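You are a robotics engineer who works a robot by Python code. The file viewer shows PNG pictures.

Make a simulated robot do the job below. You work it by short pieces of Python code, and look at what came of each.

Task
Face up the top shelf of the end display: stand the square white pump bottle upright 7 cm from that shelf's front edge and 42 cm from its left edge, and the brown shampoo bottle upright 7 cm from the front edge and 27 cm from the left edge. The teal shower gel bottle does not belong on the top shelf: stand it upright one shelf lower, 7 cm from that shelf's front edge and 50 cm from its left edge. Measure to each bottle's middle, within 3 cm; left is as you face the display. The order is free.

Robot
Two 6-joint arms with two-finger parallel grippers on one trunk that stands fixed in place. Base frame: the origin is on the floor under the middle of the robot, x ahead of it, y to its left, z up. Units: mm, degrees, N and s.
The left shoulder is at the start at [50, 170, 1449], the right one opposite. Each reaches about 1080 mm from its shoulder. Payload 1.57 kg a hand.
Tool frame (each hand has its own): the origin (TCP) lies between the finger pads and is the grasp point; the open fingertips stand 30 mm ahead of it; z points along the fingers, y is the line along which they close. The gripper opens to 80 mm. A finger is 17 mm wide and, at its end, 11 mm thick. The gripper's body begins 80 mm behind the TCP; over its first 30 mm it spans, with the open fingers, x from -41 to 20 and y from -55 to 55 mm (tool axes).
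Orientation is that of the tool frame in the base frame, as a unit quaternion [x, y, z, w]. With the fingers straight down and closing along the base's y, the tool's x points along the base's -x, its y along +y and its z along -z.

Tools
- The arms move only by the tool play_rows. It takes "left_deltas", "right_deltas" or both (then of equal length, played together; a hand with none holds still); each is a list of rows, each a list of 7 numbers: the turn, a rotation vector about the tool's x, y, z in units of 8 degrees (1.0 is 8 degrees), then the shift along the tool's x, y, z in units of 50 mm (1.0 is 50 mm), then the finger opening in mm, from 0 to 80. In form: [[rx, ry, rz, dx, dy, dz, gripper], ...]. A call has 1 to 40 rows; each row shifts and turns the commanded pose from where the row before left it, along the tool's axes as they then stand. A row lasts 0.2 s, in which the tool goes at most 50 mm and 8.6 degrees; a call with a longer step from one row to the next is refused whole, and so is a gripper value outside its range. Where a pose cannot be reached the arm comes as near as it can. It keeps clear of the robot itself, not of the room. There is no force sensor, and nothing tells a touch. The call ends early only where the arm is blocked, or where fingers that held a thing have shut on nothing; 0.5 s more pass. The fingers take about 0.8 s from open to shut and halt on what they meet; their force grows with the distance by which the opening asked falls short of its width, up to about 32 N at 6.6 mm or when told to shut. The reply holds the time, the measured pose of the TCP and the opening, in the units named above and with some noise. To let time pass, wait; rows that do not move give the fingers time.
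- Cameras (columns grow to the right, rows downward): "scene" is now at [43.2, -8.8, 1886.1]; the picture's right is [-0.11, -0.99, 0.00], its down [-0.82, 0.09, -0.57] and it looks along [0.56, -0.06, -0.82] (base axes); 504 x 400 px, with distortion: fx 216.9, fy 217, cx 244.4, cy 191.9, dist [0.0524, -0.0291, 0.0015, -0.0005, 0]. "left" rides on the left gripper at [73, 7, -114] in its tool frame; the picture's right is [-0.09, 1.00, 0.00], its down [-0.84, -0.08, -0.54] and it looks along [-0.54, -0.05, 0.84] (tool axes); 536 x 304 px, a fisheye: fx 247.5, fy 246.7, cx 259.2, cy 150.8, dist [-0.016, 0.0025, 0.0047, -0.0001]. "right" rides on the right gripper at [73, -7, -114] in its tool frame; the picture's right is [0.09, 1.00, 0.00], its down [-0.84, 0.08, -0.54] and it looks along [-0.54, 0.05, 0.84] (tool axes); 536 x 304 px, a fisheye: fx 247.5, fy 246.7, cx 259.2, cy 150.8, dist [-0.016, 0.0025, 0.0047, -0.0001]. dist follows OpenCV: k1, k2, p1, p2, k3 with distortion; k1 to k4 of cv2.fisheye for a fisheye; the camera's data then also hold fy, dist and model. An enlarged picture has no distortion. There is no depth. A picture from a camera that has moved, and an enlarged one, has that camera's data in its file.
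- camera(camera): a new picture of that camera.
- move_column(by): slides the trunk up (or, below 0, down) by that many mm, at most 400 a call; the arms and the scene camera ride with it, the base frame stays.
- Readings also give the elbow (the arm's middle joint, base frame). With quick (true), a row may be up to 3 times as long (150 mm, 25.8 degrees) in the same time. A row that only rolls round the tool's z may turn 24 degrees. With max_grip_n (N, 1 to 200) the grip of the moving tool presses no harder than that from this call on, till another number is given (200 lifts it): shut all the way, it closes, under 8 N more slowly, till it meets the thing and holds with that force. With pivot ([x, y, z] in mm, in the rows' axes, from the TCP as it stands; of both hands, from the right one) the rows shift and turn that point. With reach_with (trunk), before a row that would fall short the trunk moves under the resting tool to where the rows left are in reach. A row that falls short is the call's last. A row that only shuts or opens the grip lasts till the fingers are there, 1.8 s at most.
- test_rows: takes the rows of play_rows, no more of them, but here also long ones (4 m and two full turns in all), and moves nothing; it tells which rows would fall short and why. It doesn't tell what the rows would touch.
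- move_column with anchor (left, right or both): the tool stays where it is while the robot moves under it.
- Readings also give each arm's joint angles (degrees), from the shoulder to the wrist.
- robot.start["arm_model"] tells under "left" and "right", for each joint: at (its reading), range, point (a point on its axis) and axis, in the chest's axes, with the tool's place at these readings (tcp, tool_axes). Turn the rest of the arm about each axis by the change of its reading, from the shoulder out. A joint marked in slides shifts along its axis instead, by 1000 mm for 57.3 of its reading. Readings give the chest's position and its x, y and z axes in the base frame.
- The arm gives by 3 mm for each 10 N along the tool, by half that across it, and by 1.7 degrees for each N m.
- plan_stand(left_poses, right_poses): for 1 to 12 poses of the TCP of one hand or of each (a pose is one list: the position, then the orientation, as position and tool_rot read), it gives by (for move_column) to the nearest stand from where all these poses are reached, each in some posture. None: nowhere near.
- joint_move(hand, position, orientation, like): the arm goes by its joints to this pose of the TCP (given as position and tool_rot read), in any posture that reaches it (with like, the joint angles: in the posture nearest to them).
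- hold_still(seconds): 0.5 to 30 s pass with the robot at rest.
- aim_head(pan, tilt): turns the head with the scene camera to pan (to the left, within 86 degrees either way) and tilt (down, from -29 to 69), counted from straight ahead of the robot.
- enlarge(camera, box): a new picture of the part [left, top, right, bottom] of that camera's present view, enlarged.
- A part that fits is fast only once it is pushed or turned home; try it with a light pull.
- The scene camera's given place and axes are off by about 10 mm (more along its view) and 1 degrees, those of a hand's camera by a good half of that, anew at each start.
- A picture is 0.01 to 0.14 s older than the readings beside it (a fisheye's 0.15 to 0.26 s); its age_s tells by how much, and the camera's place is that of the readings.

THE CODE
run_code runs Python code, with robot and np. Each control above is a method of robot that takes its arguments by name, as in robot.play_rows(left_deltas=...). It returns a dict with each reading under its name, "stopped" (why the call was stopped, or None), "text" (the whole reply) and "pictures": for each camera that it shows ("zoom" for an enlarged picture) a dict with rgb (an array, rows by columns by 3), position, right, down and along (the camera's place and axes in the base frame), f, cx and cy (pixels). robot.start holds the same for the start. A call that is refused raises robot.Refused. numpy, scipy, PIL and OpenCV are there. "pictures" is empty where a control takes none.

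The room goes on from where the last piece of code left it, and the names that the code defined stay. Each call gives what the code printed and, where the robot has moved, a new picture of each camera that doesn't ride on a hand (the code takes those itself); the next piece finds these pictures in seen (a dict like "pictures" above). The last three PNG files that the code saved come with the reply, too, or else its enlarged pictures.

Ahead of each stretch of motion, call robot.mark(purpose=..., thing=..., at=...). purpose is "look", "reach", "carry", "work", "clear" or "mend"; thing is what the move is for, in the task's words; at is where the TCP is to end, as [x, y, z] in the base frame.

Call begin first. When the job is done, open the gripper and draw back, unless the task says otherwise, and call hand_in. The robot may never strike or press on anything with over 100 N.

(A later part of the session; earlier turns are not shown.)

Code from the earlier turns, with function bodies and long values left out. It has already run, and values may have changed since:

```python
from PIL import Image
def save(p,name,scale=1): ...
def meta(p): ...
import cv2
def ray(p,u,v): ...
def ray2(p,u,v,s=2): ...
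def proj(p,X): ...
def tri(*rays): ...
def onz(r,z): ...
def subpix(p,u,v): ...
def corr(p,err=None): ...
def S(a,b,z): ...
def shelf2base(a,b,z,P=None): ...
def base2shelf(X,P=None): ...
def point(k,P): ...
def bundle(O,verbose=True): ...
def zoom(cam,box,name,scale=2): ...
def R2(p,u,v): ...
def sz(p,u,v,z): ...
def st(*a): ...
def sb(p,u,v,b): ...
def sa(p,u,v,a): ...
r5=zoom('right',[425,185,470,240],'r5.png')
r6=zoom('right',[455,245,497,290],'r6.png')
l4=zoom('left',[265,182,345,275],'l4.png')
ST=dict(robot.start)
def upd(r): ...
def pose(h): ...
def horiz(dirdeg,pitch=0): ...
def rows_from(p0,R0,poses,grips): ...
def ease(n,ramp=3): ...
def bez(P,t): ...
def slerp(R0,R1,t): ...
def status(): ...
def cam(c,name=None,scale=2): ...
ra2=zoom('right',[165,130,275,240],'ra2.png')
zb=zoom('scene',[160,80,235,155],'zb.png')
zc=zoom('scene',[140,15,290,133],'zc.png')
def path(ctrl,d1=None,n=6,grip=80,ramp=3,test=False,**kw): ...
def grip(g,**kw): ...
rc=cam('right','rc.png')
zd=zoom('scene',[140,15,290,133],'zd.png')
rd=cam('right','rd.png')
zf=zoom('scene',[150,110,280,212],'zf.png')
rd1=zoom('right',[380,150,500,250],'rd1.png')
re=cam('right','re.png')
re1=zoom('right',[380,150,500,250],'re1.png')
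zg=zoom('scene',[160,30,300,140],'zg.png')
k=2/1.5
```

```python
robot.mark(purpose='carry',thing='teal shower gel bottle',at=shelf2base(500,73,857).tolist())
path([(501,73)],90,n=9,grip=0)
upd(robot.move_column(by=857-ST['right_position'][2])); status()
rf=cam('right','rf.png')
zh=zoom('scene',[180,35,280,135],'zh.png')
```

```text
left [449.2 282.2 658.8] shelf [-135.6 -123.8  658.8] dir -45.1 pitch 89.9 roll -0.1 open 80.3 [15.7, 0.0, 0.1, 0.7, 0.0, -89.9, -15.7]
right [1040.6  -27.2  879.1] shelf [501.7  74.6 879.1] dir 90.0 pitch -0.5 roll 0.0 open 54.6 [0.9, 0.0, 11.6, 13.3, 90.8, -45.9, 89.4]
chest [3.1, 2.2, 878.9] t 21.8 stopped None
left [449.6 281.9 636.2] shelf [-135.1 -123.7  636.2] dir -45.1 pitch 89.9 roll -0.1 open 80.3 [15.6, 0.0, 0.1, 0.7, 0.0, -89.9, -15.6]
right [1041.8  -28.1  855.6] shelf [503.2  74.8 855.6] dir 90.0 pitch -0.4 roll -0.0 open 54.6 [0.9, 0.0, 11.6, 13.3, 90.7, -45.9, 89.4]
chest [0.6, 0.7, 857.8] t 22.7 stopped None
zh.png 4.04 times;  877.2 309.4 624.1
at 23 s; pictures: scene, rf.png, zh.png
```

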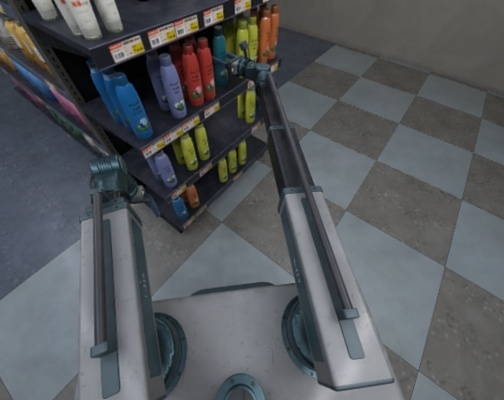

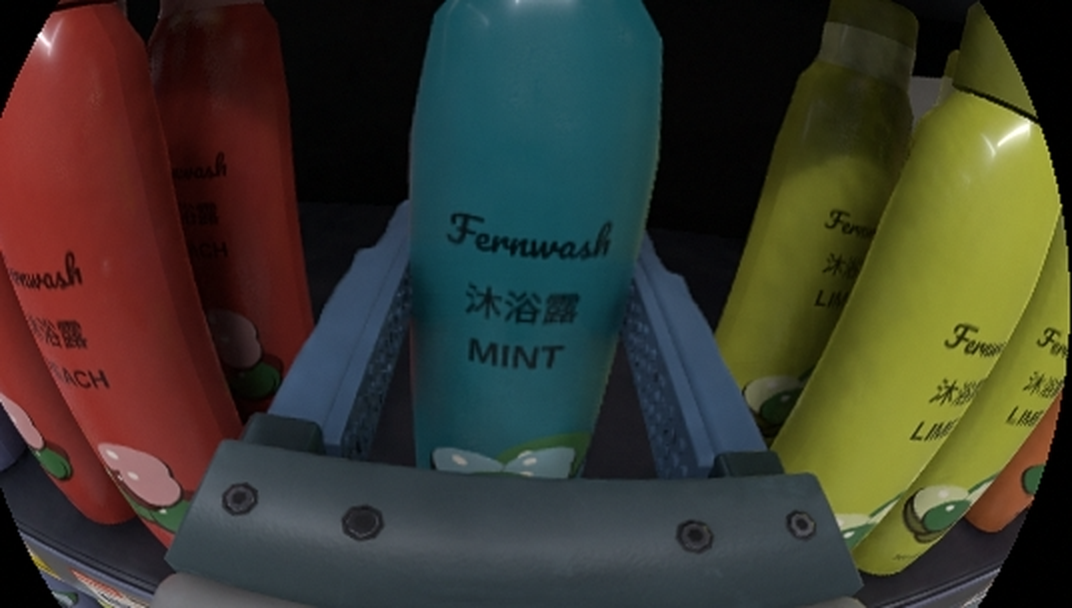

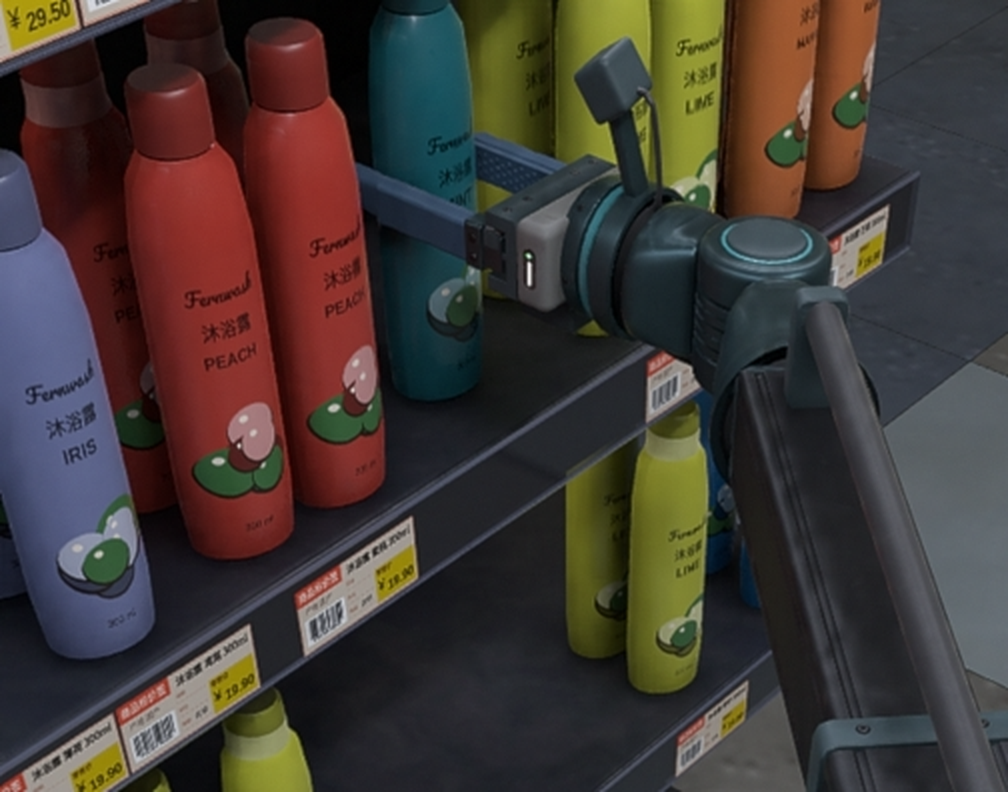

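```python
def shift(p,q,box):
    l,t,r_,b=box
    A=cv2.cvtColor(p['rgb'],cv2.COLOR_RGB2GRAY)[t:b,l:r_].astype(np.float32); B=cv2.cvtColor(q['rgb'],cv2.COLOR_RGB2GRAY)[t:b,l:r_].astype(np.float32)
    W=np.eye(2,3,dtype=np.float32); c,W=cv2.findTransformECC(A,B,W,cv2.MOTION_TRANSLATION); return round(c,3),np.round(W[:,2],2).tolist()
for a,b in((rc,rd),(rd,re),(re,rf)): print(shift(a,b,(218,100,308,195)))
zi=zoom('scene',[185,15,265,95],'zi.png')
print('teal base',sb(zh,433,403,58),'red base',sb(zh,335,508,28), 'ref top shelf',sb(zc,487,519,51))
```

```text
(0.983, [0.019999999552965164, -0.019999999552965164])
(0.99, [-0.019999999552965164, -0.05000000074505806])
(0.989, [-0.03999999910593033, -0.009999999776482582])
zi.png 5.08 times;  1102.7 349.2 882.9
teal base [481.8  58.  745.8] red base [369.9  28.  746.2] ref top shelf [ 417.7   51.  1054.1]
at 23 s; pictures: zi.png
```

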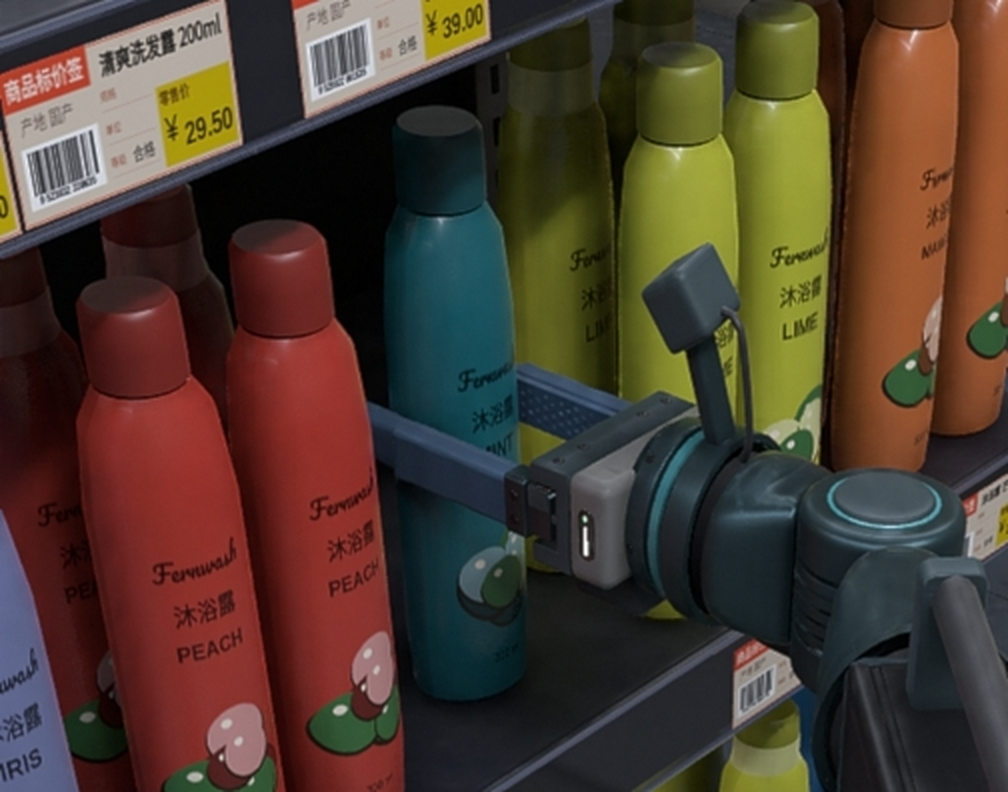

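```python
zj=zoom('scene',[140,15,290,133],'zj.png')
def crop(p,l,t,r_,b,s): return np.array(Image.fromarray(p['rgb'][t:b,l:r_]).resize(((r_-l)*s,(b-t)*s),Image.BICUBIC))
Image.fromarray(np.hstack([crop(zd,430,120,500,200,8),crop(zj,430,120,500,200,8)])).save('cmp.png')
print(zd['position'],zj['position'],np.round(zd['along'],4).tolist(),np.round(zj['along'],4).tolist())
print(sb(zh,920,172,0),sb(zd,951,280,0))
```

```text
zj.png 3.40 times;  736.5 349.9 591.3
[  42.1   -8.2 1603.5] [  42.1   -8.6 1294.8] [0.5642, -0.0626, -0.8232] [0.564, -0.0625, -0.8234]
[904.6   0.  746.3] [ 901.3    0.  1055.9]
at 23 s; pictures: zj.png, cmp.png
```

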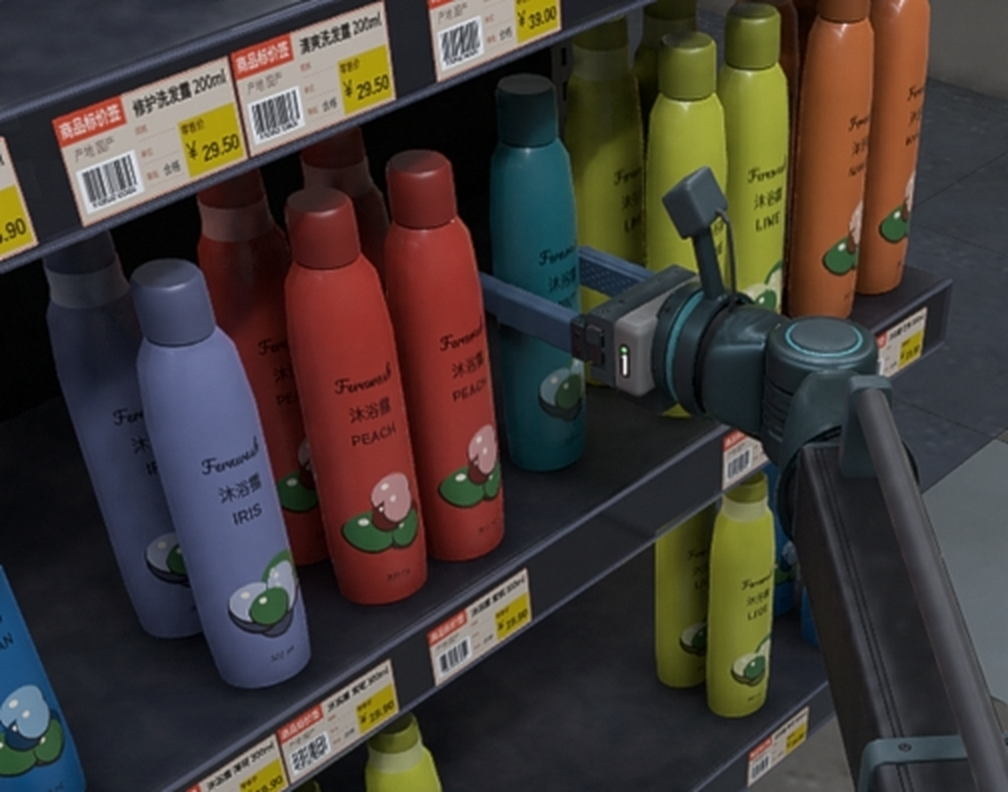

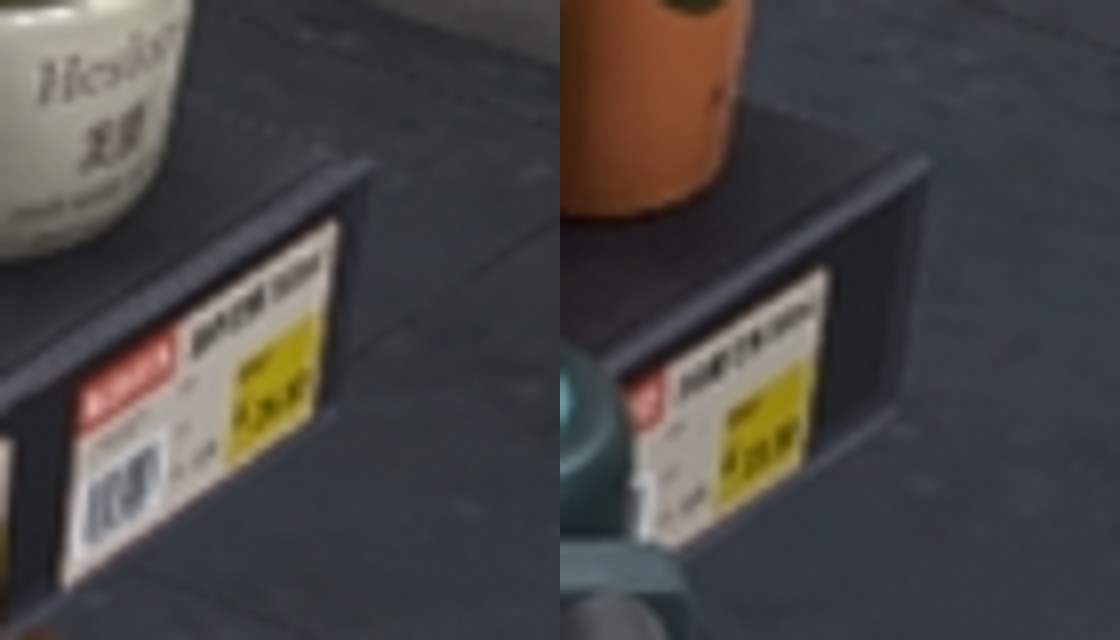

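```python
c=crop(zb,90,125,170,205,8).astype(float); c=np.clip(255*(c/255)**0.5*1.3,0,255).astype(np.uint8)
c2=crop(zc,15,60,95,140,8).astype(float); c2=np.clip(255*(c2/255)**0.5*1.3,0,255).astype(np.uint8)
def ell(a,b,z,ang,ra_,rb_,n=2.4):
    t=np.linspace(0,2*np.pi,60); x=ra_*np.sign(np.cos(t))*np.abs(np.cos(t))**(2/n); y=rb_*np.sign(np.sin(t))*np.abs(np.sin(t))**(2/n); g=np.radians(ang)
    return np.array([shelf2base(a+u*np.cos(g)-v*np.sin(g),b+u*np.sin(g)+v*np.cos(g),z) for u,v in zip(x,y)])
C,e=st((zb,254,299),(r6,668,230),(zc,97,157)); print(C,e)
for im,p,l,t in((c,zb,90,125),(c2,zc,15,60)):
    uv=(proj(corr(p),ell(*C,97,28,18))+.5-[l,t])*8
    for u,v in uv: cv2.circle(im,(int(u),int(v)),1,(0,255,0),-1)
Image.fromarray(np.hstack([c,c2])).save('cmp.png')
print('seam',st((r5,150,203),(ra2,252,935)),st((r5,600,650),(l4,305,560)))
```

```text
[ 299.7  200.4 1258.2] [0.3, 0.6, 0.3]
seam (array([ 303.7,  186.3, 1052.4]), [1.9, 1.9]) (array([ 304.8,  175.9, 1143.3]), [2.1, 2.1])
at 23 s; pictures: cmp.png
```

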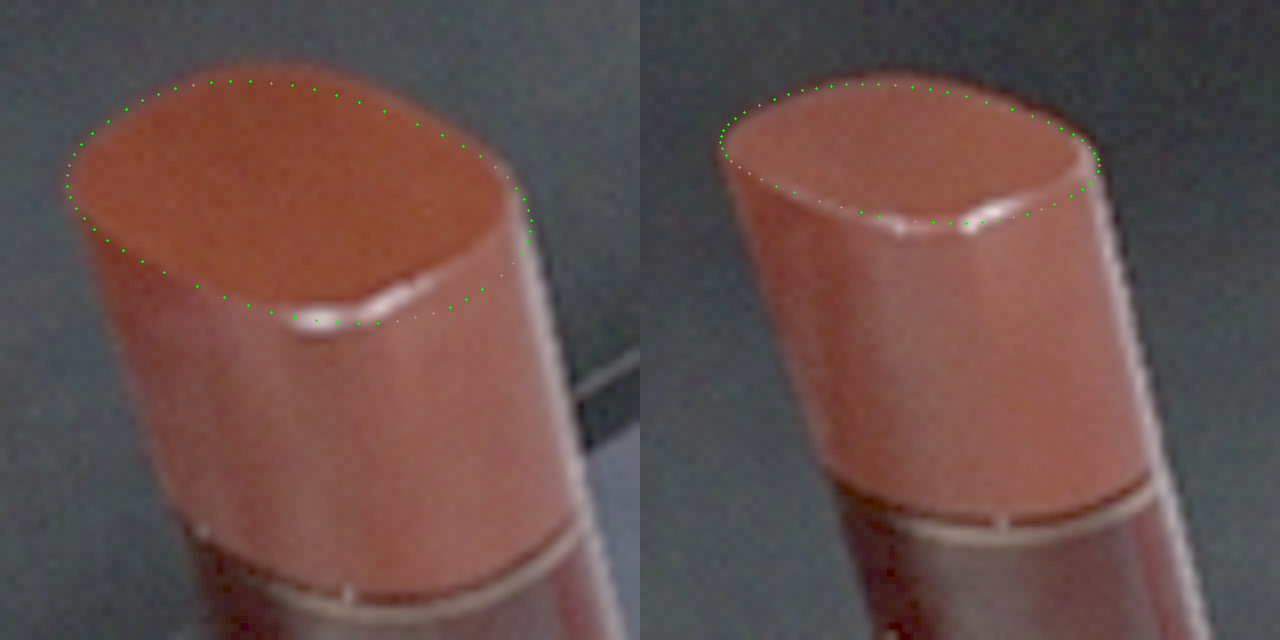

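```python
path([(503,-20),(510,-90),(480,-85),(318,-70)],94,n=12,grip=80,test=True)
```

```text
[503.2  64.4 855.6]
[503.3  43.5 855.6]
[503.4  12.2 855.6]
[501.9 -19.  855.6]
[494.8 -49.3 855.6]
[473.2 -70.9 855.6]
[442.7 -77.3 855.6]
[411.5 -77.5 855.6]
[380.3 -75.6 855.6]
[349.1 -72.9 855.6]
[328.4 -71.  855.6]
[318.  -70.  855.6]
every row is in reach
at 23 s; pictures: scene
```

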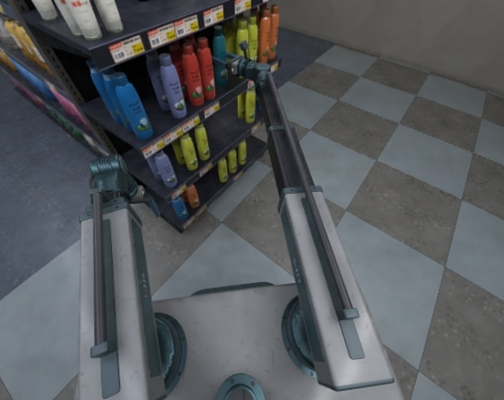

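```python
robot.mark(purpose='clear',thing='teal shower gel bottle',at=shelf2base(318,-70,856).tolist())
grip(80)
assert ST['right_opening']>76
path([(503,-20),(510,-90),(480,-85),(318,-70)],94,n=12,grip=80)
rg=cam('right','rg.png')
zk=zoom('scene',[140,15,290,133],'zk.png')
rg1=zoom('right',[290,20,430,230],'rg1.png')
```

```text
left [449.5 281.9 636.4] shelf [-135.2 -123.8  636.4] dir -45.1 pitch 89.9 roll -0.1 open 80.3 [15.6, 0.0, 0.1, 0.7, 0.0, -89.9, -15.6]
right [1040.9  -28.6  858.4] shelf [502.9  73.8 858.4] dir 89.9 pitch -0.3 roll 0.0 open 80.1 [0.9, 0.0, 11.6, 13.3, 90.6, -45.9, 89.6]
chest [0.3, 0.8, 857.8] t 24.1 stopped None
left [449.5 281.9 636.6] shelf [-135.2 -123.8  636.6] dir -45.1 pitch 89.9 roll -0.1 open 80.3 [15.6, 0.0, 0.1, 0.7, 0.0, -89.9, -15.6]
right [809.4   1.1 856. ] shelf [318.  -68.6 856. ] dir 93.9 pitch -0.3 roll 0.0 open 80.1 [-0.5, 0.0, 5.3, 6.9, 90.5, -48.5, 89.6]
chest [0.1, 0.8, 857.8] t 27.0 stopped None
zk.png 3.40 times;  736.5 349.9 591.3
rg1.png 1.90 times;  469.9 13.8 344.8
at 27 s; pictures: scene, rg.png, zk.png, rg1.png
```

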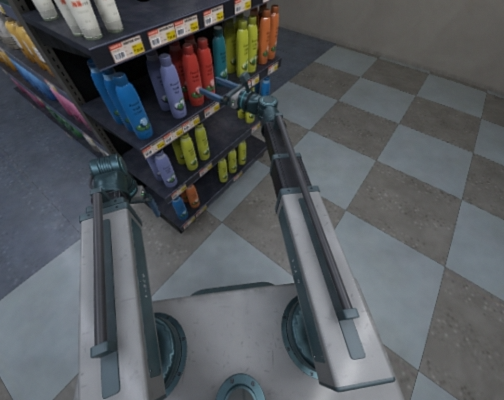

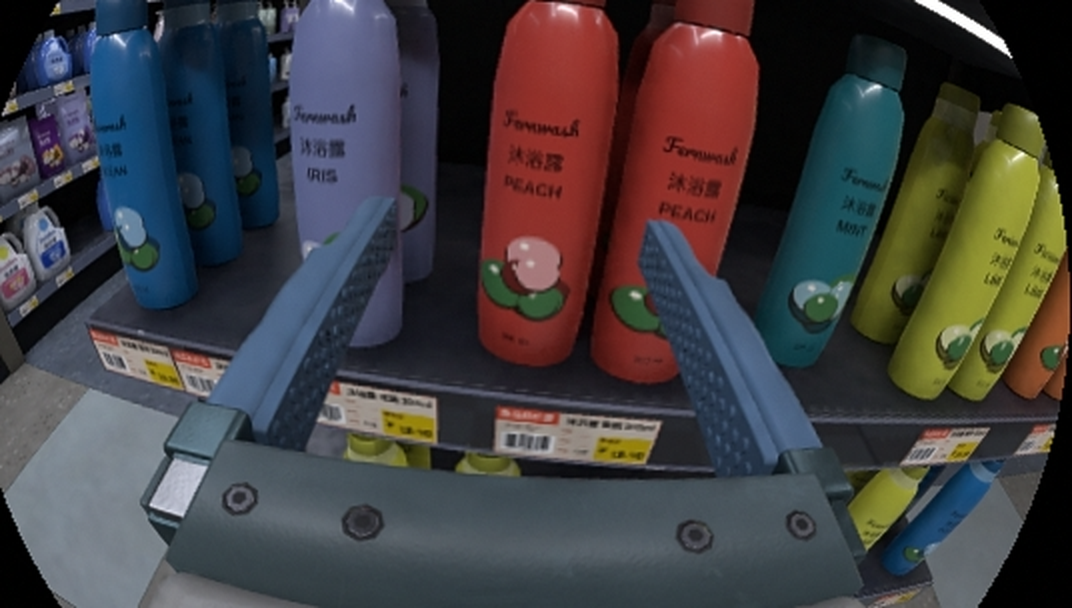

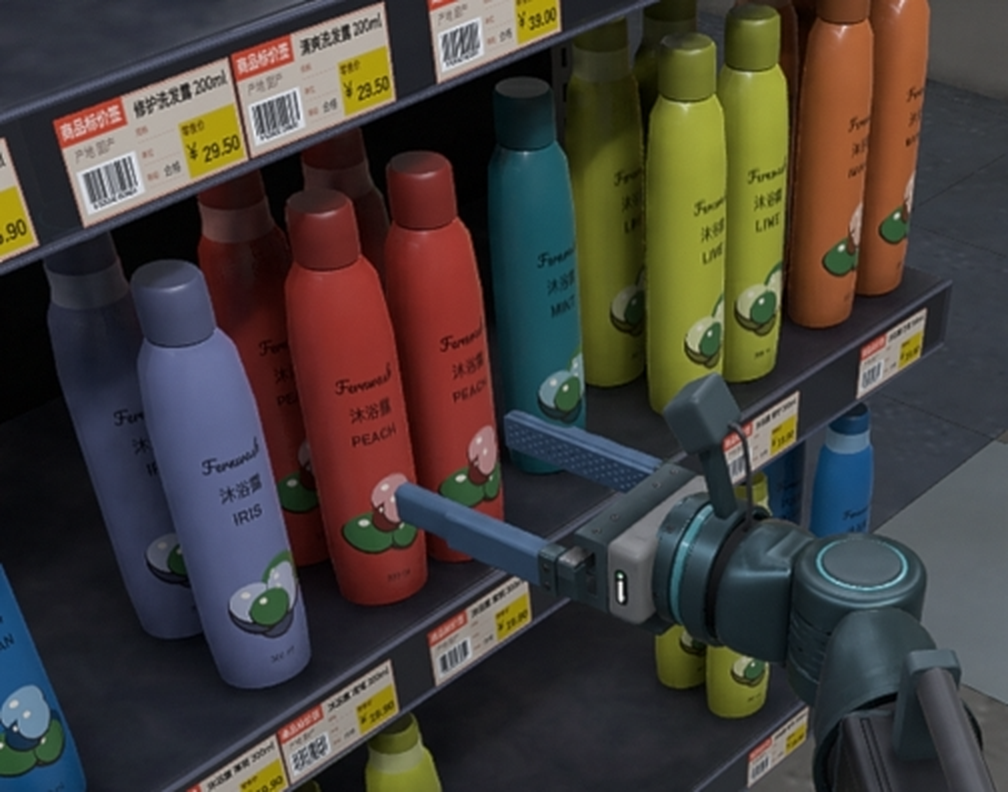

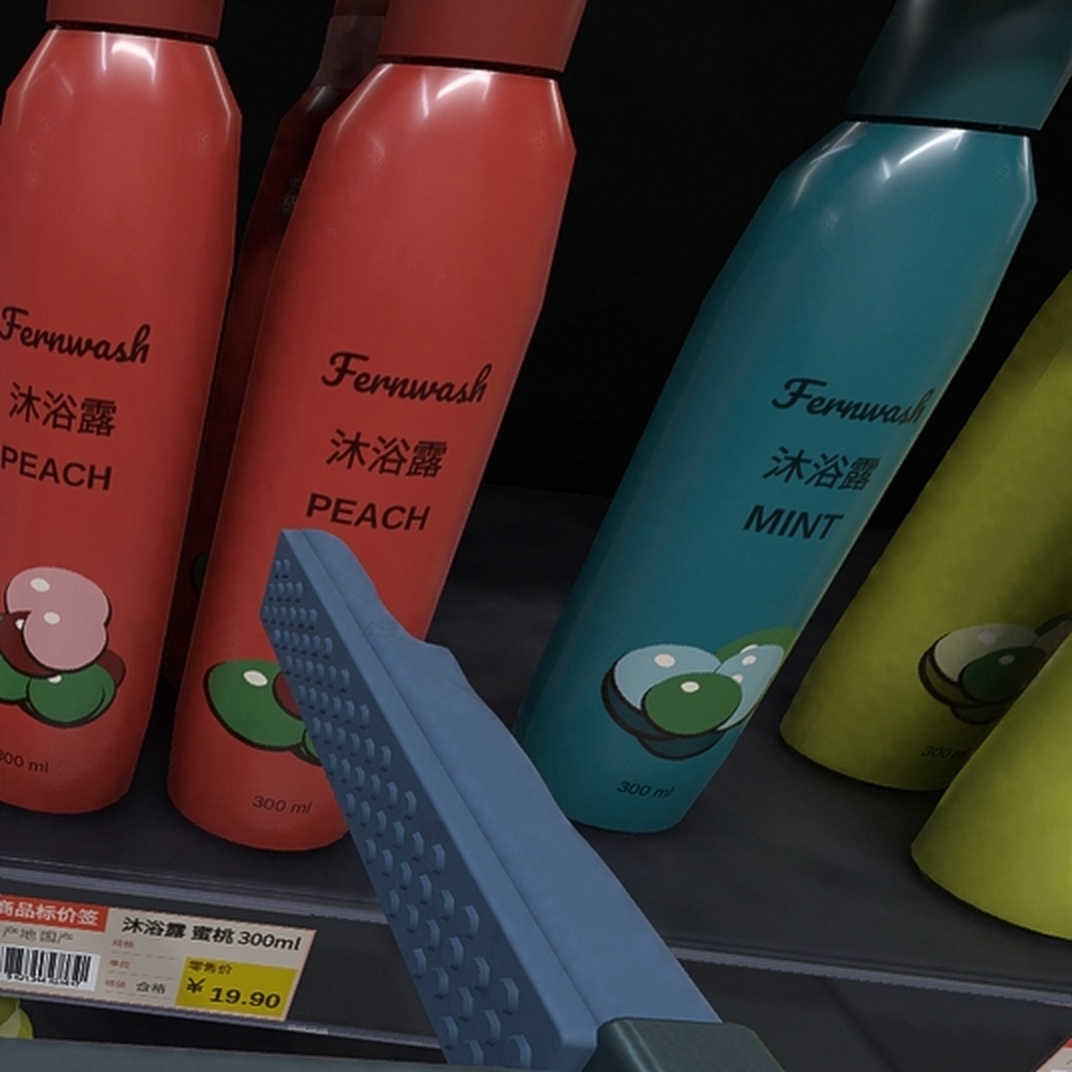

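```python
print('teal now',sz(zk,523,89,958.3),'corner2',sb(rg,87,322,0))
robot.mark(purpose='reach',thing='brown shampoo bottle',at=shelf2base(300,201,1162).tolist())
upd(robot.move_column(by=1162-ST['chest position'][2])); status()
rh=cam('right','rh.png')
rh1=zoom('right',[180,0,380,180],'rh1.png')
zl=zoom('scene',[110,15,260,133],'zl.png')
```

```text
teal now [502.   72.  958.3] corner2 [  6.9   0.  744.4]
left [451.  281.5 940.1] shelf [-133.8 -123.   940.1] dir -45.1 pitch 89.9 roll -0.1 open 80.3 [15.6, 0.0, 0.1, 0.7, 0.0, -89.9, -15.6]
right [ 809.1    0.8 1161.1] shelf [ 318.   -69.  1161.1] dir 93.8 pitch -0.4 roll -0.0 open 80.1 [-0.5, 0.0, 5.3, 6.9, 90.6, -48.5, 89.6]
chest [1.8, -0.5, 1160.2] t 31.0 stopped None
rh1.png 2.13 times;  528.4 204.0 441.2
zl.png 3.41 times;  740.6 450.9 593.2
at 31 s; pictures: scene, rh.png, rh1.png, zl.png
```

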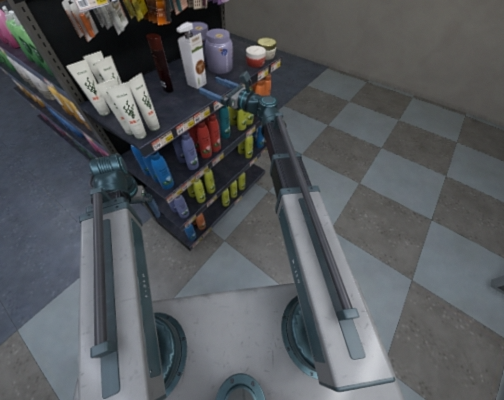

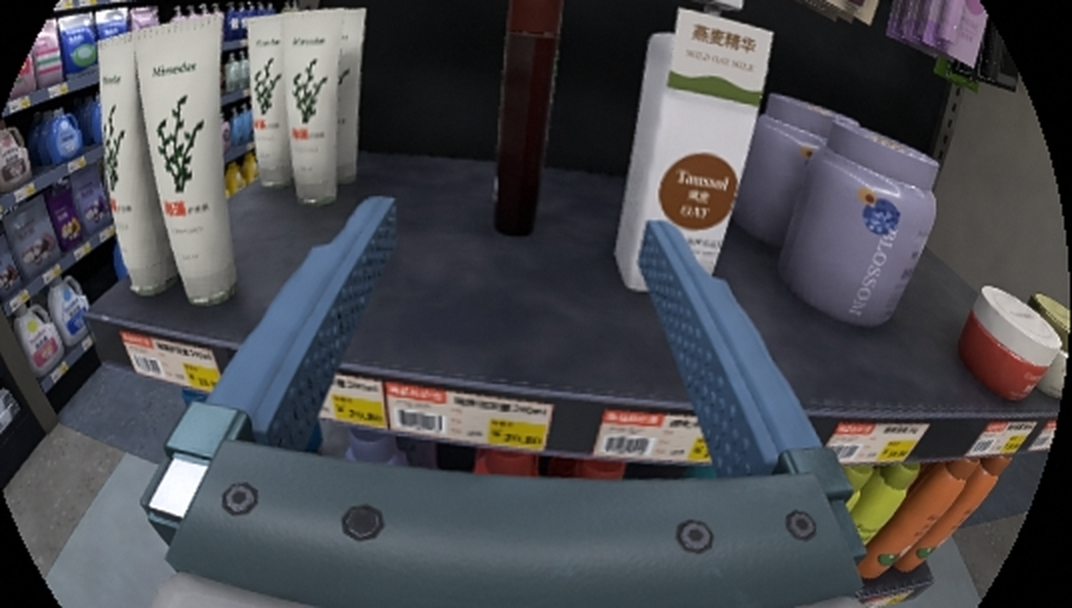

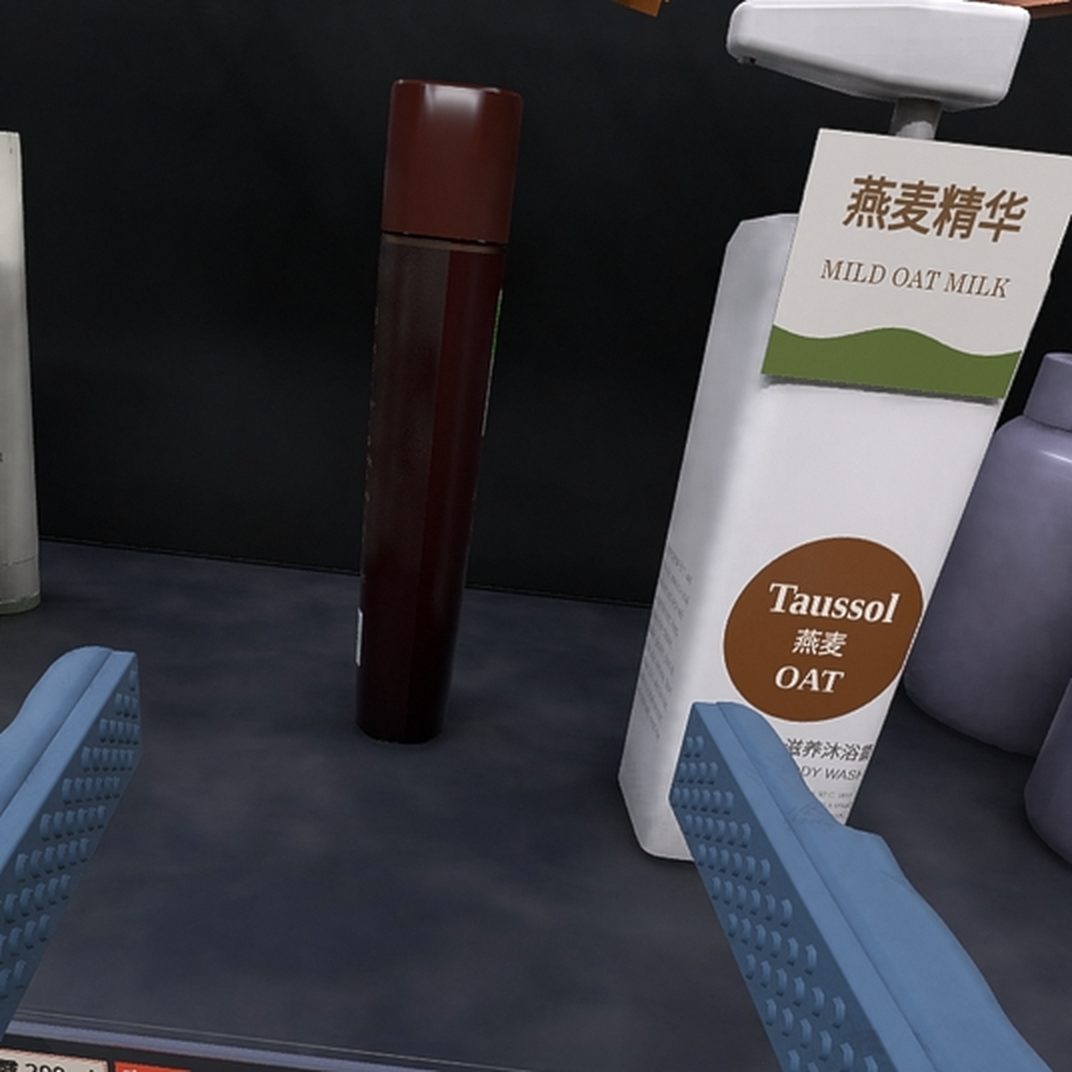

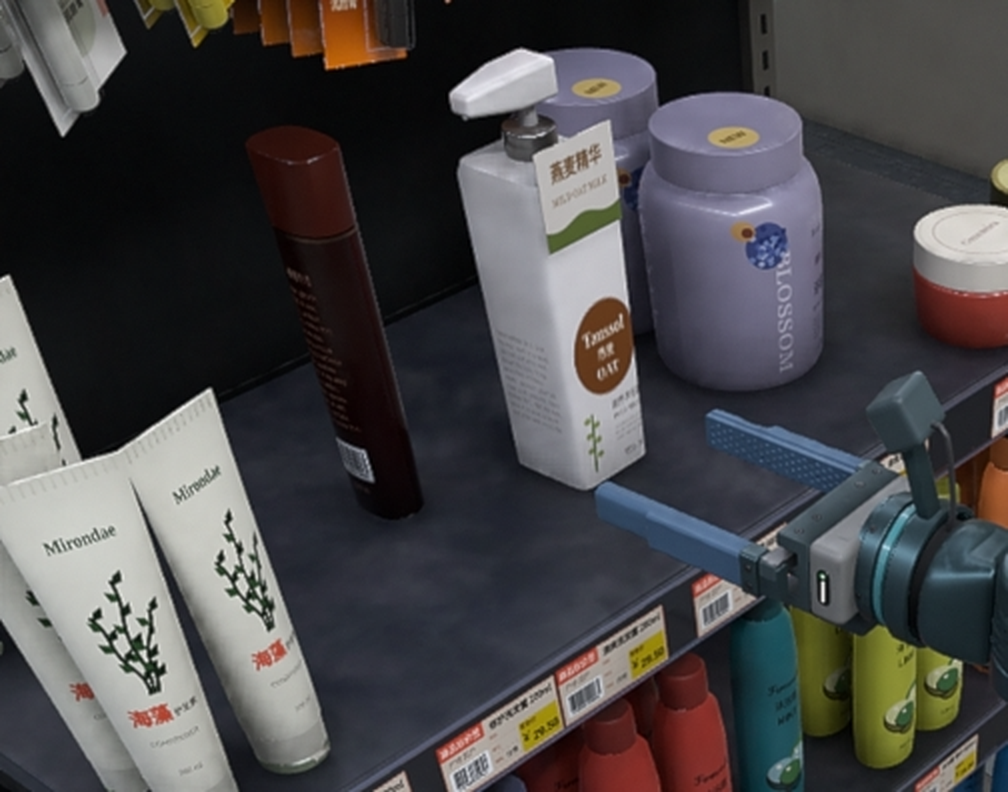

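```python
print('brown',sb(rh1,366,480,201),sb(rh1,479,488,201),'seam',sb(rh1,433,484,175))
print('yellow',st((zb,153,233),(zl,197,45)),'white card',st((zb,8,368),(zl,63,135)),'amber',st((zb,303,241),(zl,327,68)),st((rh1,656,17),(ra2,466,188)))
print('white card',st((rh1,820,128),(zl,532,155),(ra2,549,575)),st((zl,611,120),(ra2,907,592)),'stem',st((rh1,917,115),(zl,528,117),(ra2,747,462)))
print('nozzle',st((rh1,728,35),(zl,451,101)))
path([(321,50),(300,201)],97,n=11,grip=66,test=True)
```

```text
brown [ 283.3  201.  1148. ] [ 323.   201.  1149.6] seam [ 307.7  175.  1154.5]
yellow (array([ 259. ,  196.1, 1312.3]), [0.4, 0.4]) white card (array([ 171.4,  186. , 1299.5]), [0.1, 0.1]) amber (array([ 307.6,  163.5, 1298.1]), [0.2, 0.2]) (array([ 358.5,  189. , 1278.5]), [3.5, 3.5])
white card (array([ 388.7,  111.1, 1251.3]), [1.7, 1.7, 1.4]) (array([ 452. ,  115.1, 1249.2]), [0.3, 0.3]) stem (array([ 418.3,  141.4, 1256.2]), [3.9, 4.0, 3.7])
nozzle (array([ 369.2,  148.1, 1272. ]), [0.3, 0.3])
[ 318.2  -59.  1161.1]
[ 318.3  -38.9 1161.1]
[ 318.    -8.8 1161.1]
[ 317.    21.3 1161.1]
[ 315.4   51.3 1161.1]
[ 313.3   81.3 1161.1]
[ 310.6  111.3 1161.1]
[ 307.5  141.3 1161.1]
[ 304.   171.2 1161.1]
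[ 301.4  191.1 1161.1]
[ 300.   201.  1161.1]
every row is in reach
at 31 s; pictures: scene
```

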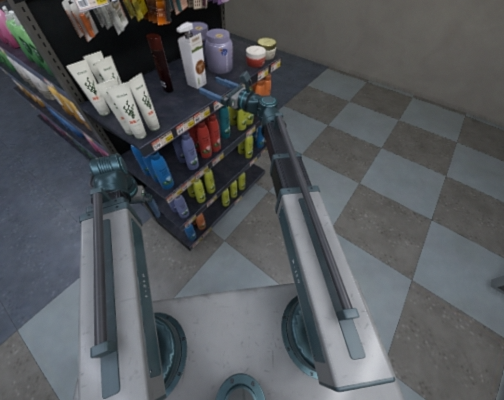

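```python
robot.mark(purpose='reach',thing='brown shampoo bottle',at=shelf2base(301,201,1161).tolist())
path([(318,50),(301,202)],96,n=11,grip=66)
grip(0,max_grip_n=22)
zpick=ST['chest position'][2]; ppick=base2shelf(ST['right_position'])
ri=cam('right','ri.png')
zm=zoom('scene',[110,15,260,133],'zm.png')
```

```text
left [450.8 281.8 939.9] shelf [-134.2 -122.9  939.9] dir -45.1 pitch 89.9 roll -0.1 open 80.3 [15.6, 0.0, 0.1, 0.7, 0.0, -89.9, -15.6]
right [ 987.1  206.6 1162.3] shelf [ 298.8  202.4 1162.3] dir 96.0 pitch -0.5 roll 0.2 open 65.9 [-14.4, 0.0, 11.4, 12.9, 90.9, -36.7, 89.0]
chest [2.1, -0.2, 1160.3] t 34.0 stopped None
left [451.  281.8 939.8] shelf [-134.  -122.8  939.8] dir -45.1 pitch 89.9 roll -0.1 open 80.3 [15.6, 0.0, 0.1, 0.6, 0.0, -89.9, -15.6]
right [ 986.8  206.5 1162.4] shelf [ 298.6  202.1 1162.4] dir 95.9 pitch -0.5 roll 0.2 open 38.6 [-14.4, 0.0, 11.4, 12.9, 91.0, -36.7, 89.0]
chest [2.1, 2.0, 1159.9] t 35.8 stopped None
zm.png 3.41 times;  740.6 450.9 593.2
at 36 s; pictures: scene, ri.png, zm.png
```

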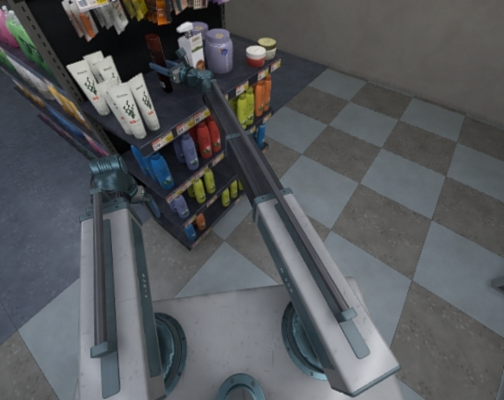

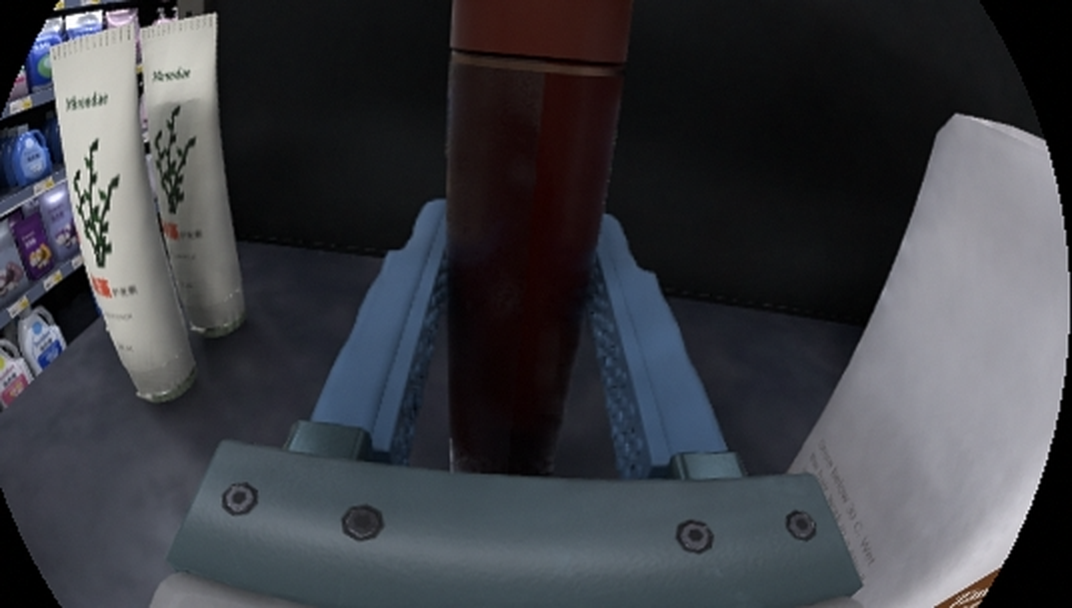

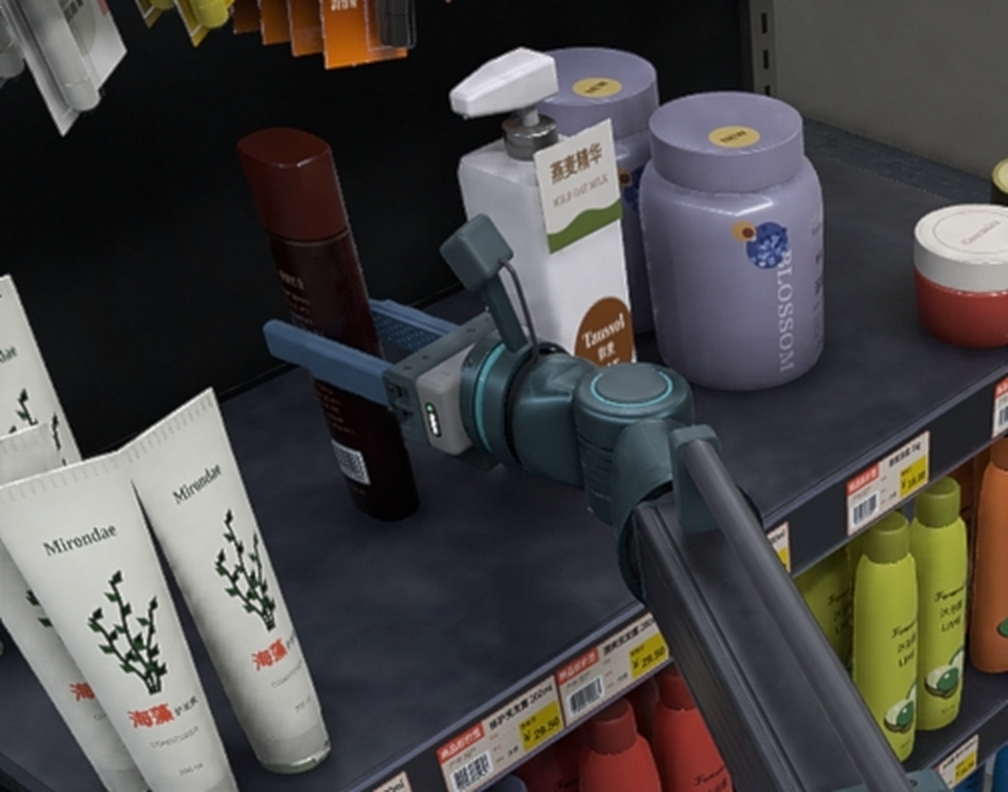

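```python
print('brown top now',sz(zm,284,145,1258))
robot.mark(purpose='carry',thing='brown shampoo bottle',at=shelf2base(271,73,1161).tolist())
upd(robot.move_column(by=12)); status()
path([(272,73)],90,n=8,grip=0)
upd(robot.move_column(by=-12.5)); status()
rj=cam('right','rj.png')
zn=zoom('scene',[110,15,260,133],'zn.png')
```

```text
brown top now [ 295.5  202.5 1258. ]
left [450.6 282.9 952. ] shelf [-135.1 -122.3  952. ] dir -45.1 pitch 89.9 roll -0.1 open 80.3 [15.6, 0.0, 0.1, 0.6, 0.0, -89.9, -15.6]
right [ 987.8  205.7 1173.7] shelf [ 299.9  202.3 1173.7] dir 96.1 pitch -0.5 roll 0.2 open 38.6 [-14.3, 0.0, 11.4, 12.9, 90.9, -36.7, 89.1]
chest [1.1, -1.4, 1171.8] t 36.4 stopped None
left [450.5 281.  951.6] shelf [-133.8 -123.7  951.6] dir -45.1 pitch 89.9 roll -0.1 open 80.3 [15.6, 0.0, 0.1, 0.7, 0.0, -89.9, -15.6]
right [ 876.4  132.7 1173.6] shelf [ 272.5   71.9 1173.6] dir 90.0 pitch -0.7 roll -0.1 open 38.6 [-12.5, 0.0, 7.5, 8.9, 91.4, -32.7, 88.8]
chest [0.9, 0.5, 1172.1] t 39.2 stopped None
left [449.8 282.7 939.4] shelf [-135.5 -123.   939.4] dir -45.1 pitch 89.9 roll -0.1 open 80.3 [15.6, 0.0, 0.1, 0.7, 0.0, -89.9, -15.6]
right [ 877.1  133.4 1161. ] shelf [ 272.5   72.9 1161. ] dir 90.1 pitch -0.7 roll -0.0 open 38.6 [-12.4, 0.0, 7.5, 8.9, 91.5, -32.8, 88.8]
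chest [1.6, 0.9, 1159.2] t 39.9 stopped None
zn.png 3.41 times;  740.6 450.9 593.2
at 40 s; pictures: scene, rj.png, zn.png
```

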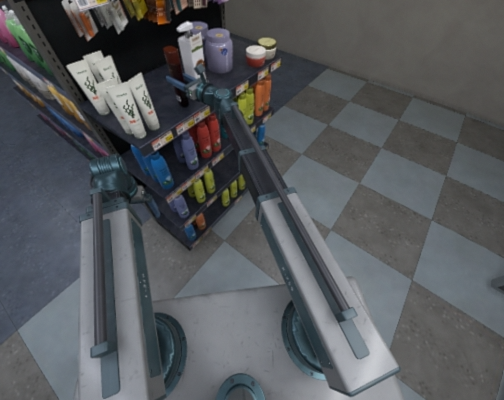

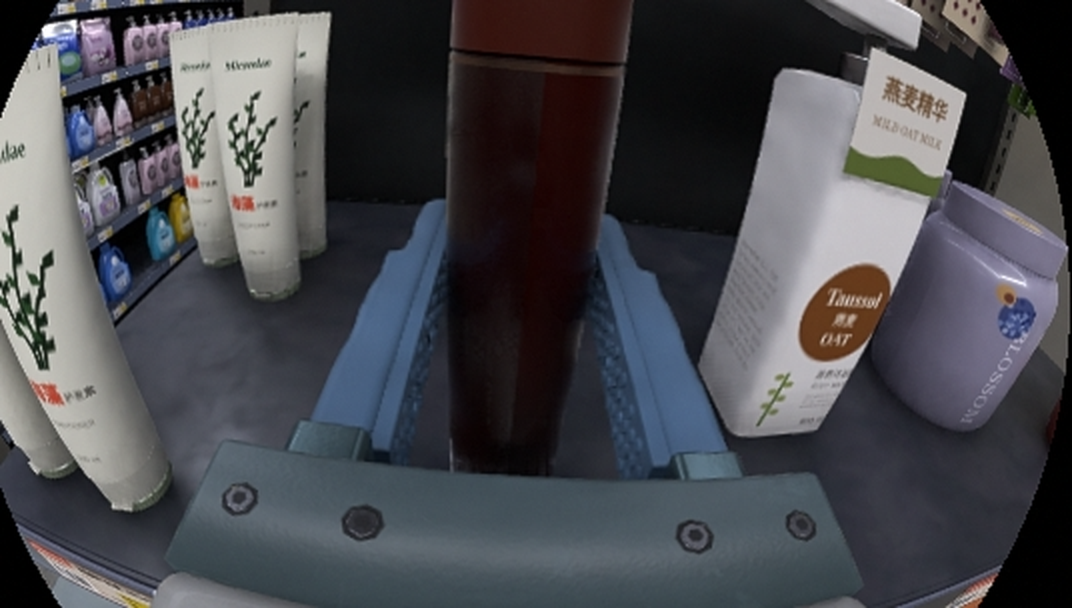

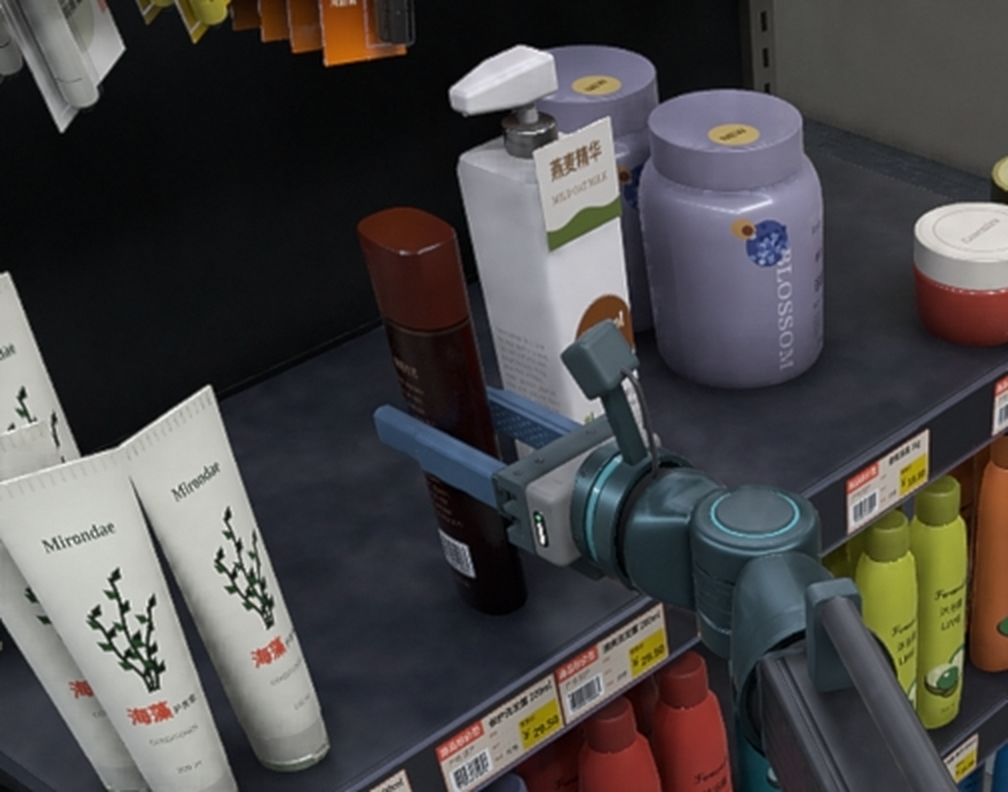

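```python
print('brown top now',sz(zn,406,230,1258))
path([(270,-10),(250,-70),(432,-75),(425,45)],94,n=12,grip=80,test=True)
```

```text
brown top now [ 267.4   71.9 1258. ]
[ 272.1   63.  1161. ]
[ 271.3   43.3 1161. ]
[ 272.3   13.6 1161. ]
[ 280.9  -14.6 1161. ]
[ 301.7  -35.2 1161. ]
[ 329.9  -43.6 1161. ]
[ 359.4  -41.4 1161. ]
[ 386.8  -30.3 1161. ]
[ 408.9  -10.8 1161. ]
[ 422.1   15.6 1161. ]
[ 425.1   35.1 1161. ]
[ 425.   45. 1161.]
every row is in reach
at 40 s; pictures: scene
```

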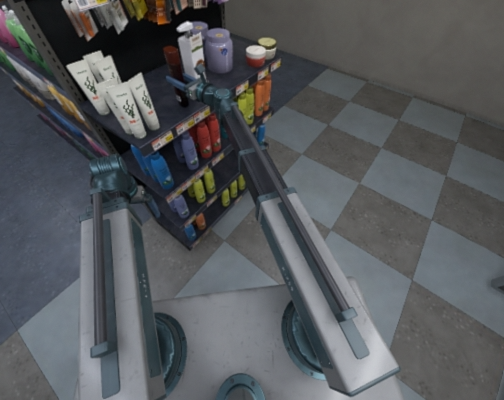

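```python
robot.mark(purpose='clear',thing='brown shampoo bottle',at=shelf2base(280,-10,1161).tolist())
grip(80)
assert ST['right_opening']>76
robot.mark(purpose='reach',thing='square white pump bottle',at=shelf2base(419,147,1161).tolist())
path([(270,0),(255,-48),(430,-55),(426,45)],94,n=11,grip=80)
rk=cam('right','rk.png')
rk1=zoom('right',[150,20,370,245],'rk1.png')
zo=zoom('scene',[130,15,280,133],'zo.png')
```

```text
left [450.5 281.8 940.3] shelf [-134.4 -123.1  940.3] dir -45.1 pitch 89.9 roll -0.1 open 80.3 [15.6, 0.0, 0.1, 0.7, 0.0, -89.9, -15.6]
right [ 875.7  134.9 1161.5] shelf [ 270.5   73.  1161.5] dir 89.9 pitch -0.5 roll -0.0 open 79.7 [-12.4, 0.0, 7.5, 8.9, 91.2, -32.7, 88.9]
chest [1.4, 0.9, 1159.6] t 41.1 stopped None
left [450.7 283.2 941.5] shelf [-135.2 -122.   941.5] dir -45.1 pitch 89.9 roll -0.1 open 80.3 [15.6, 0.0, 0.1, 0.7, 0.0, -89.9, -15.6]
right [ 967.     2.8 1161.1] shelf [ 428.4   43.9 1161.1] dir 94.3 pitch -0.4 roll 0.1 open 79.7 [-0.4, 0.0, 10.0, 11.4, 90.5, -49.0, 89.5]
chest [1.4, 0.4, 1159.9] t 43.8 stopped None
rk1.png 2.01 times;  497.4 265.4 319.0
zo.png 3.40 times;  737.9 383.3 591.9
at 44 s; pictures: scene, rk.png, rk1.png, zo.png
```

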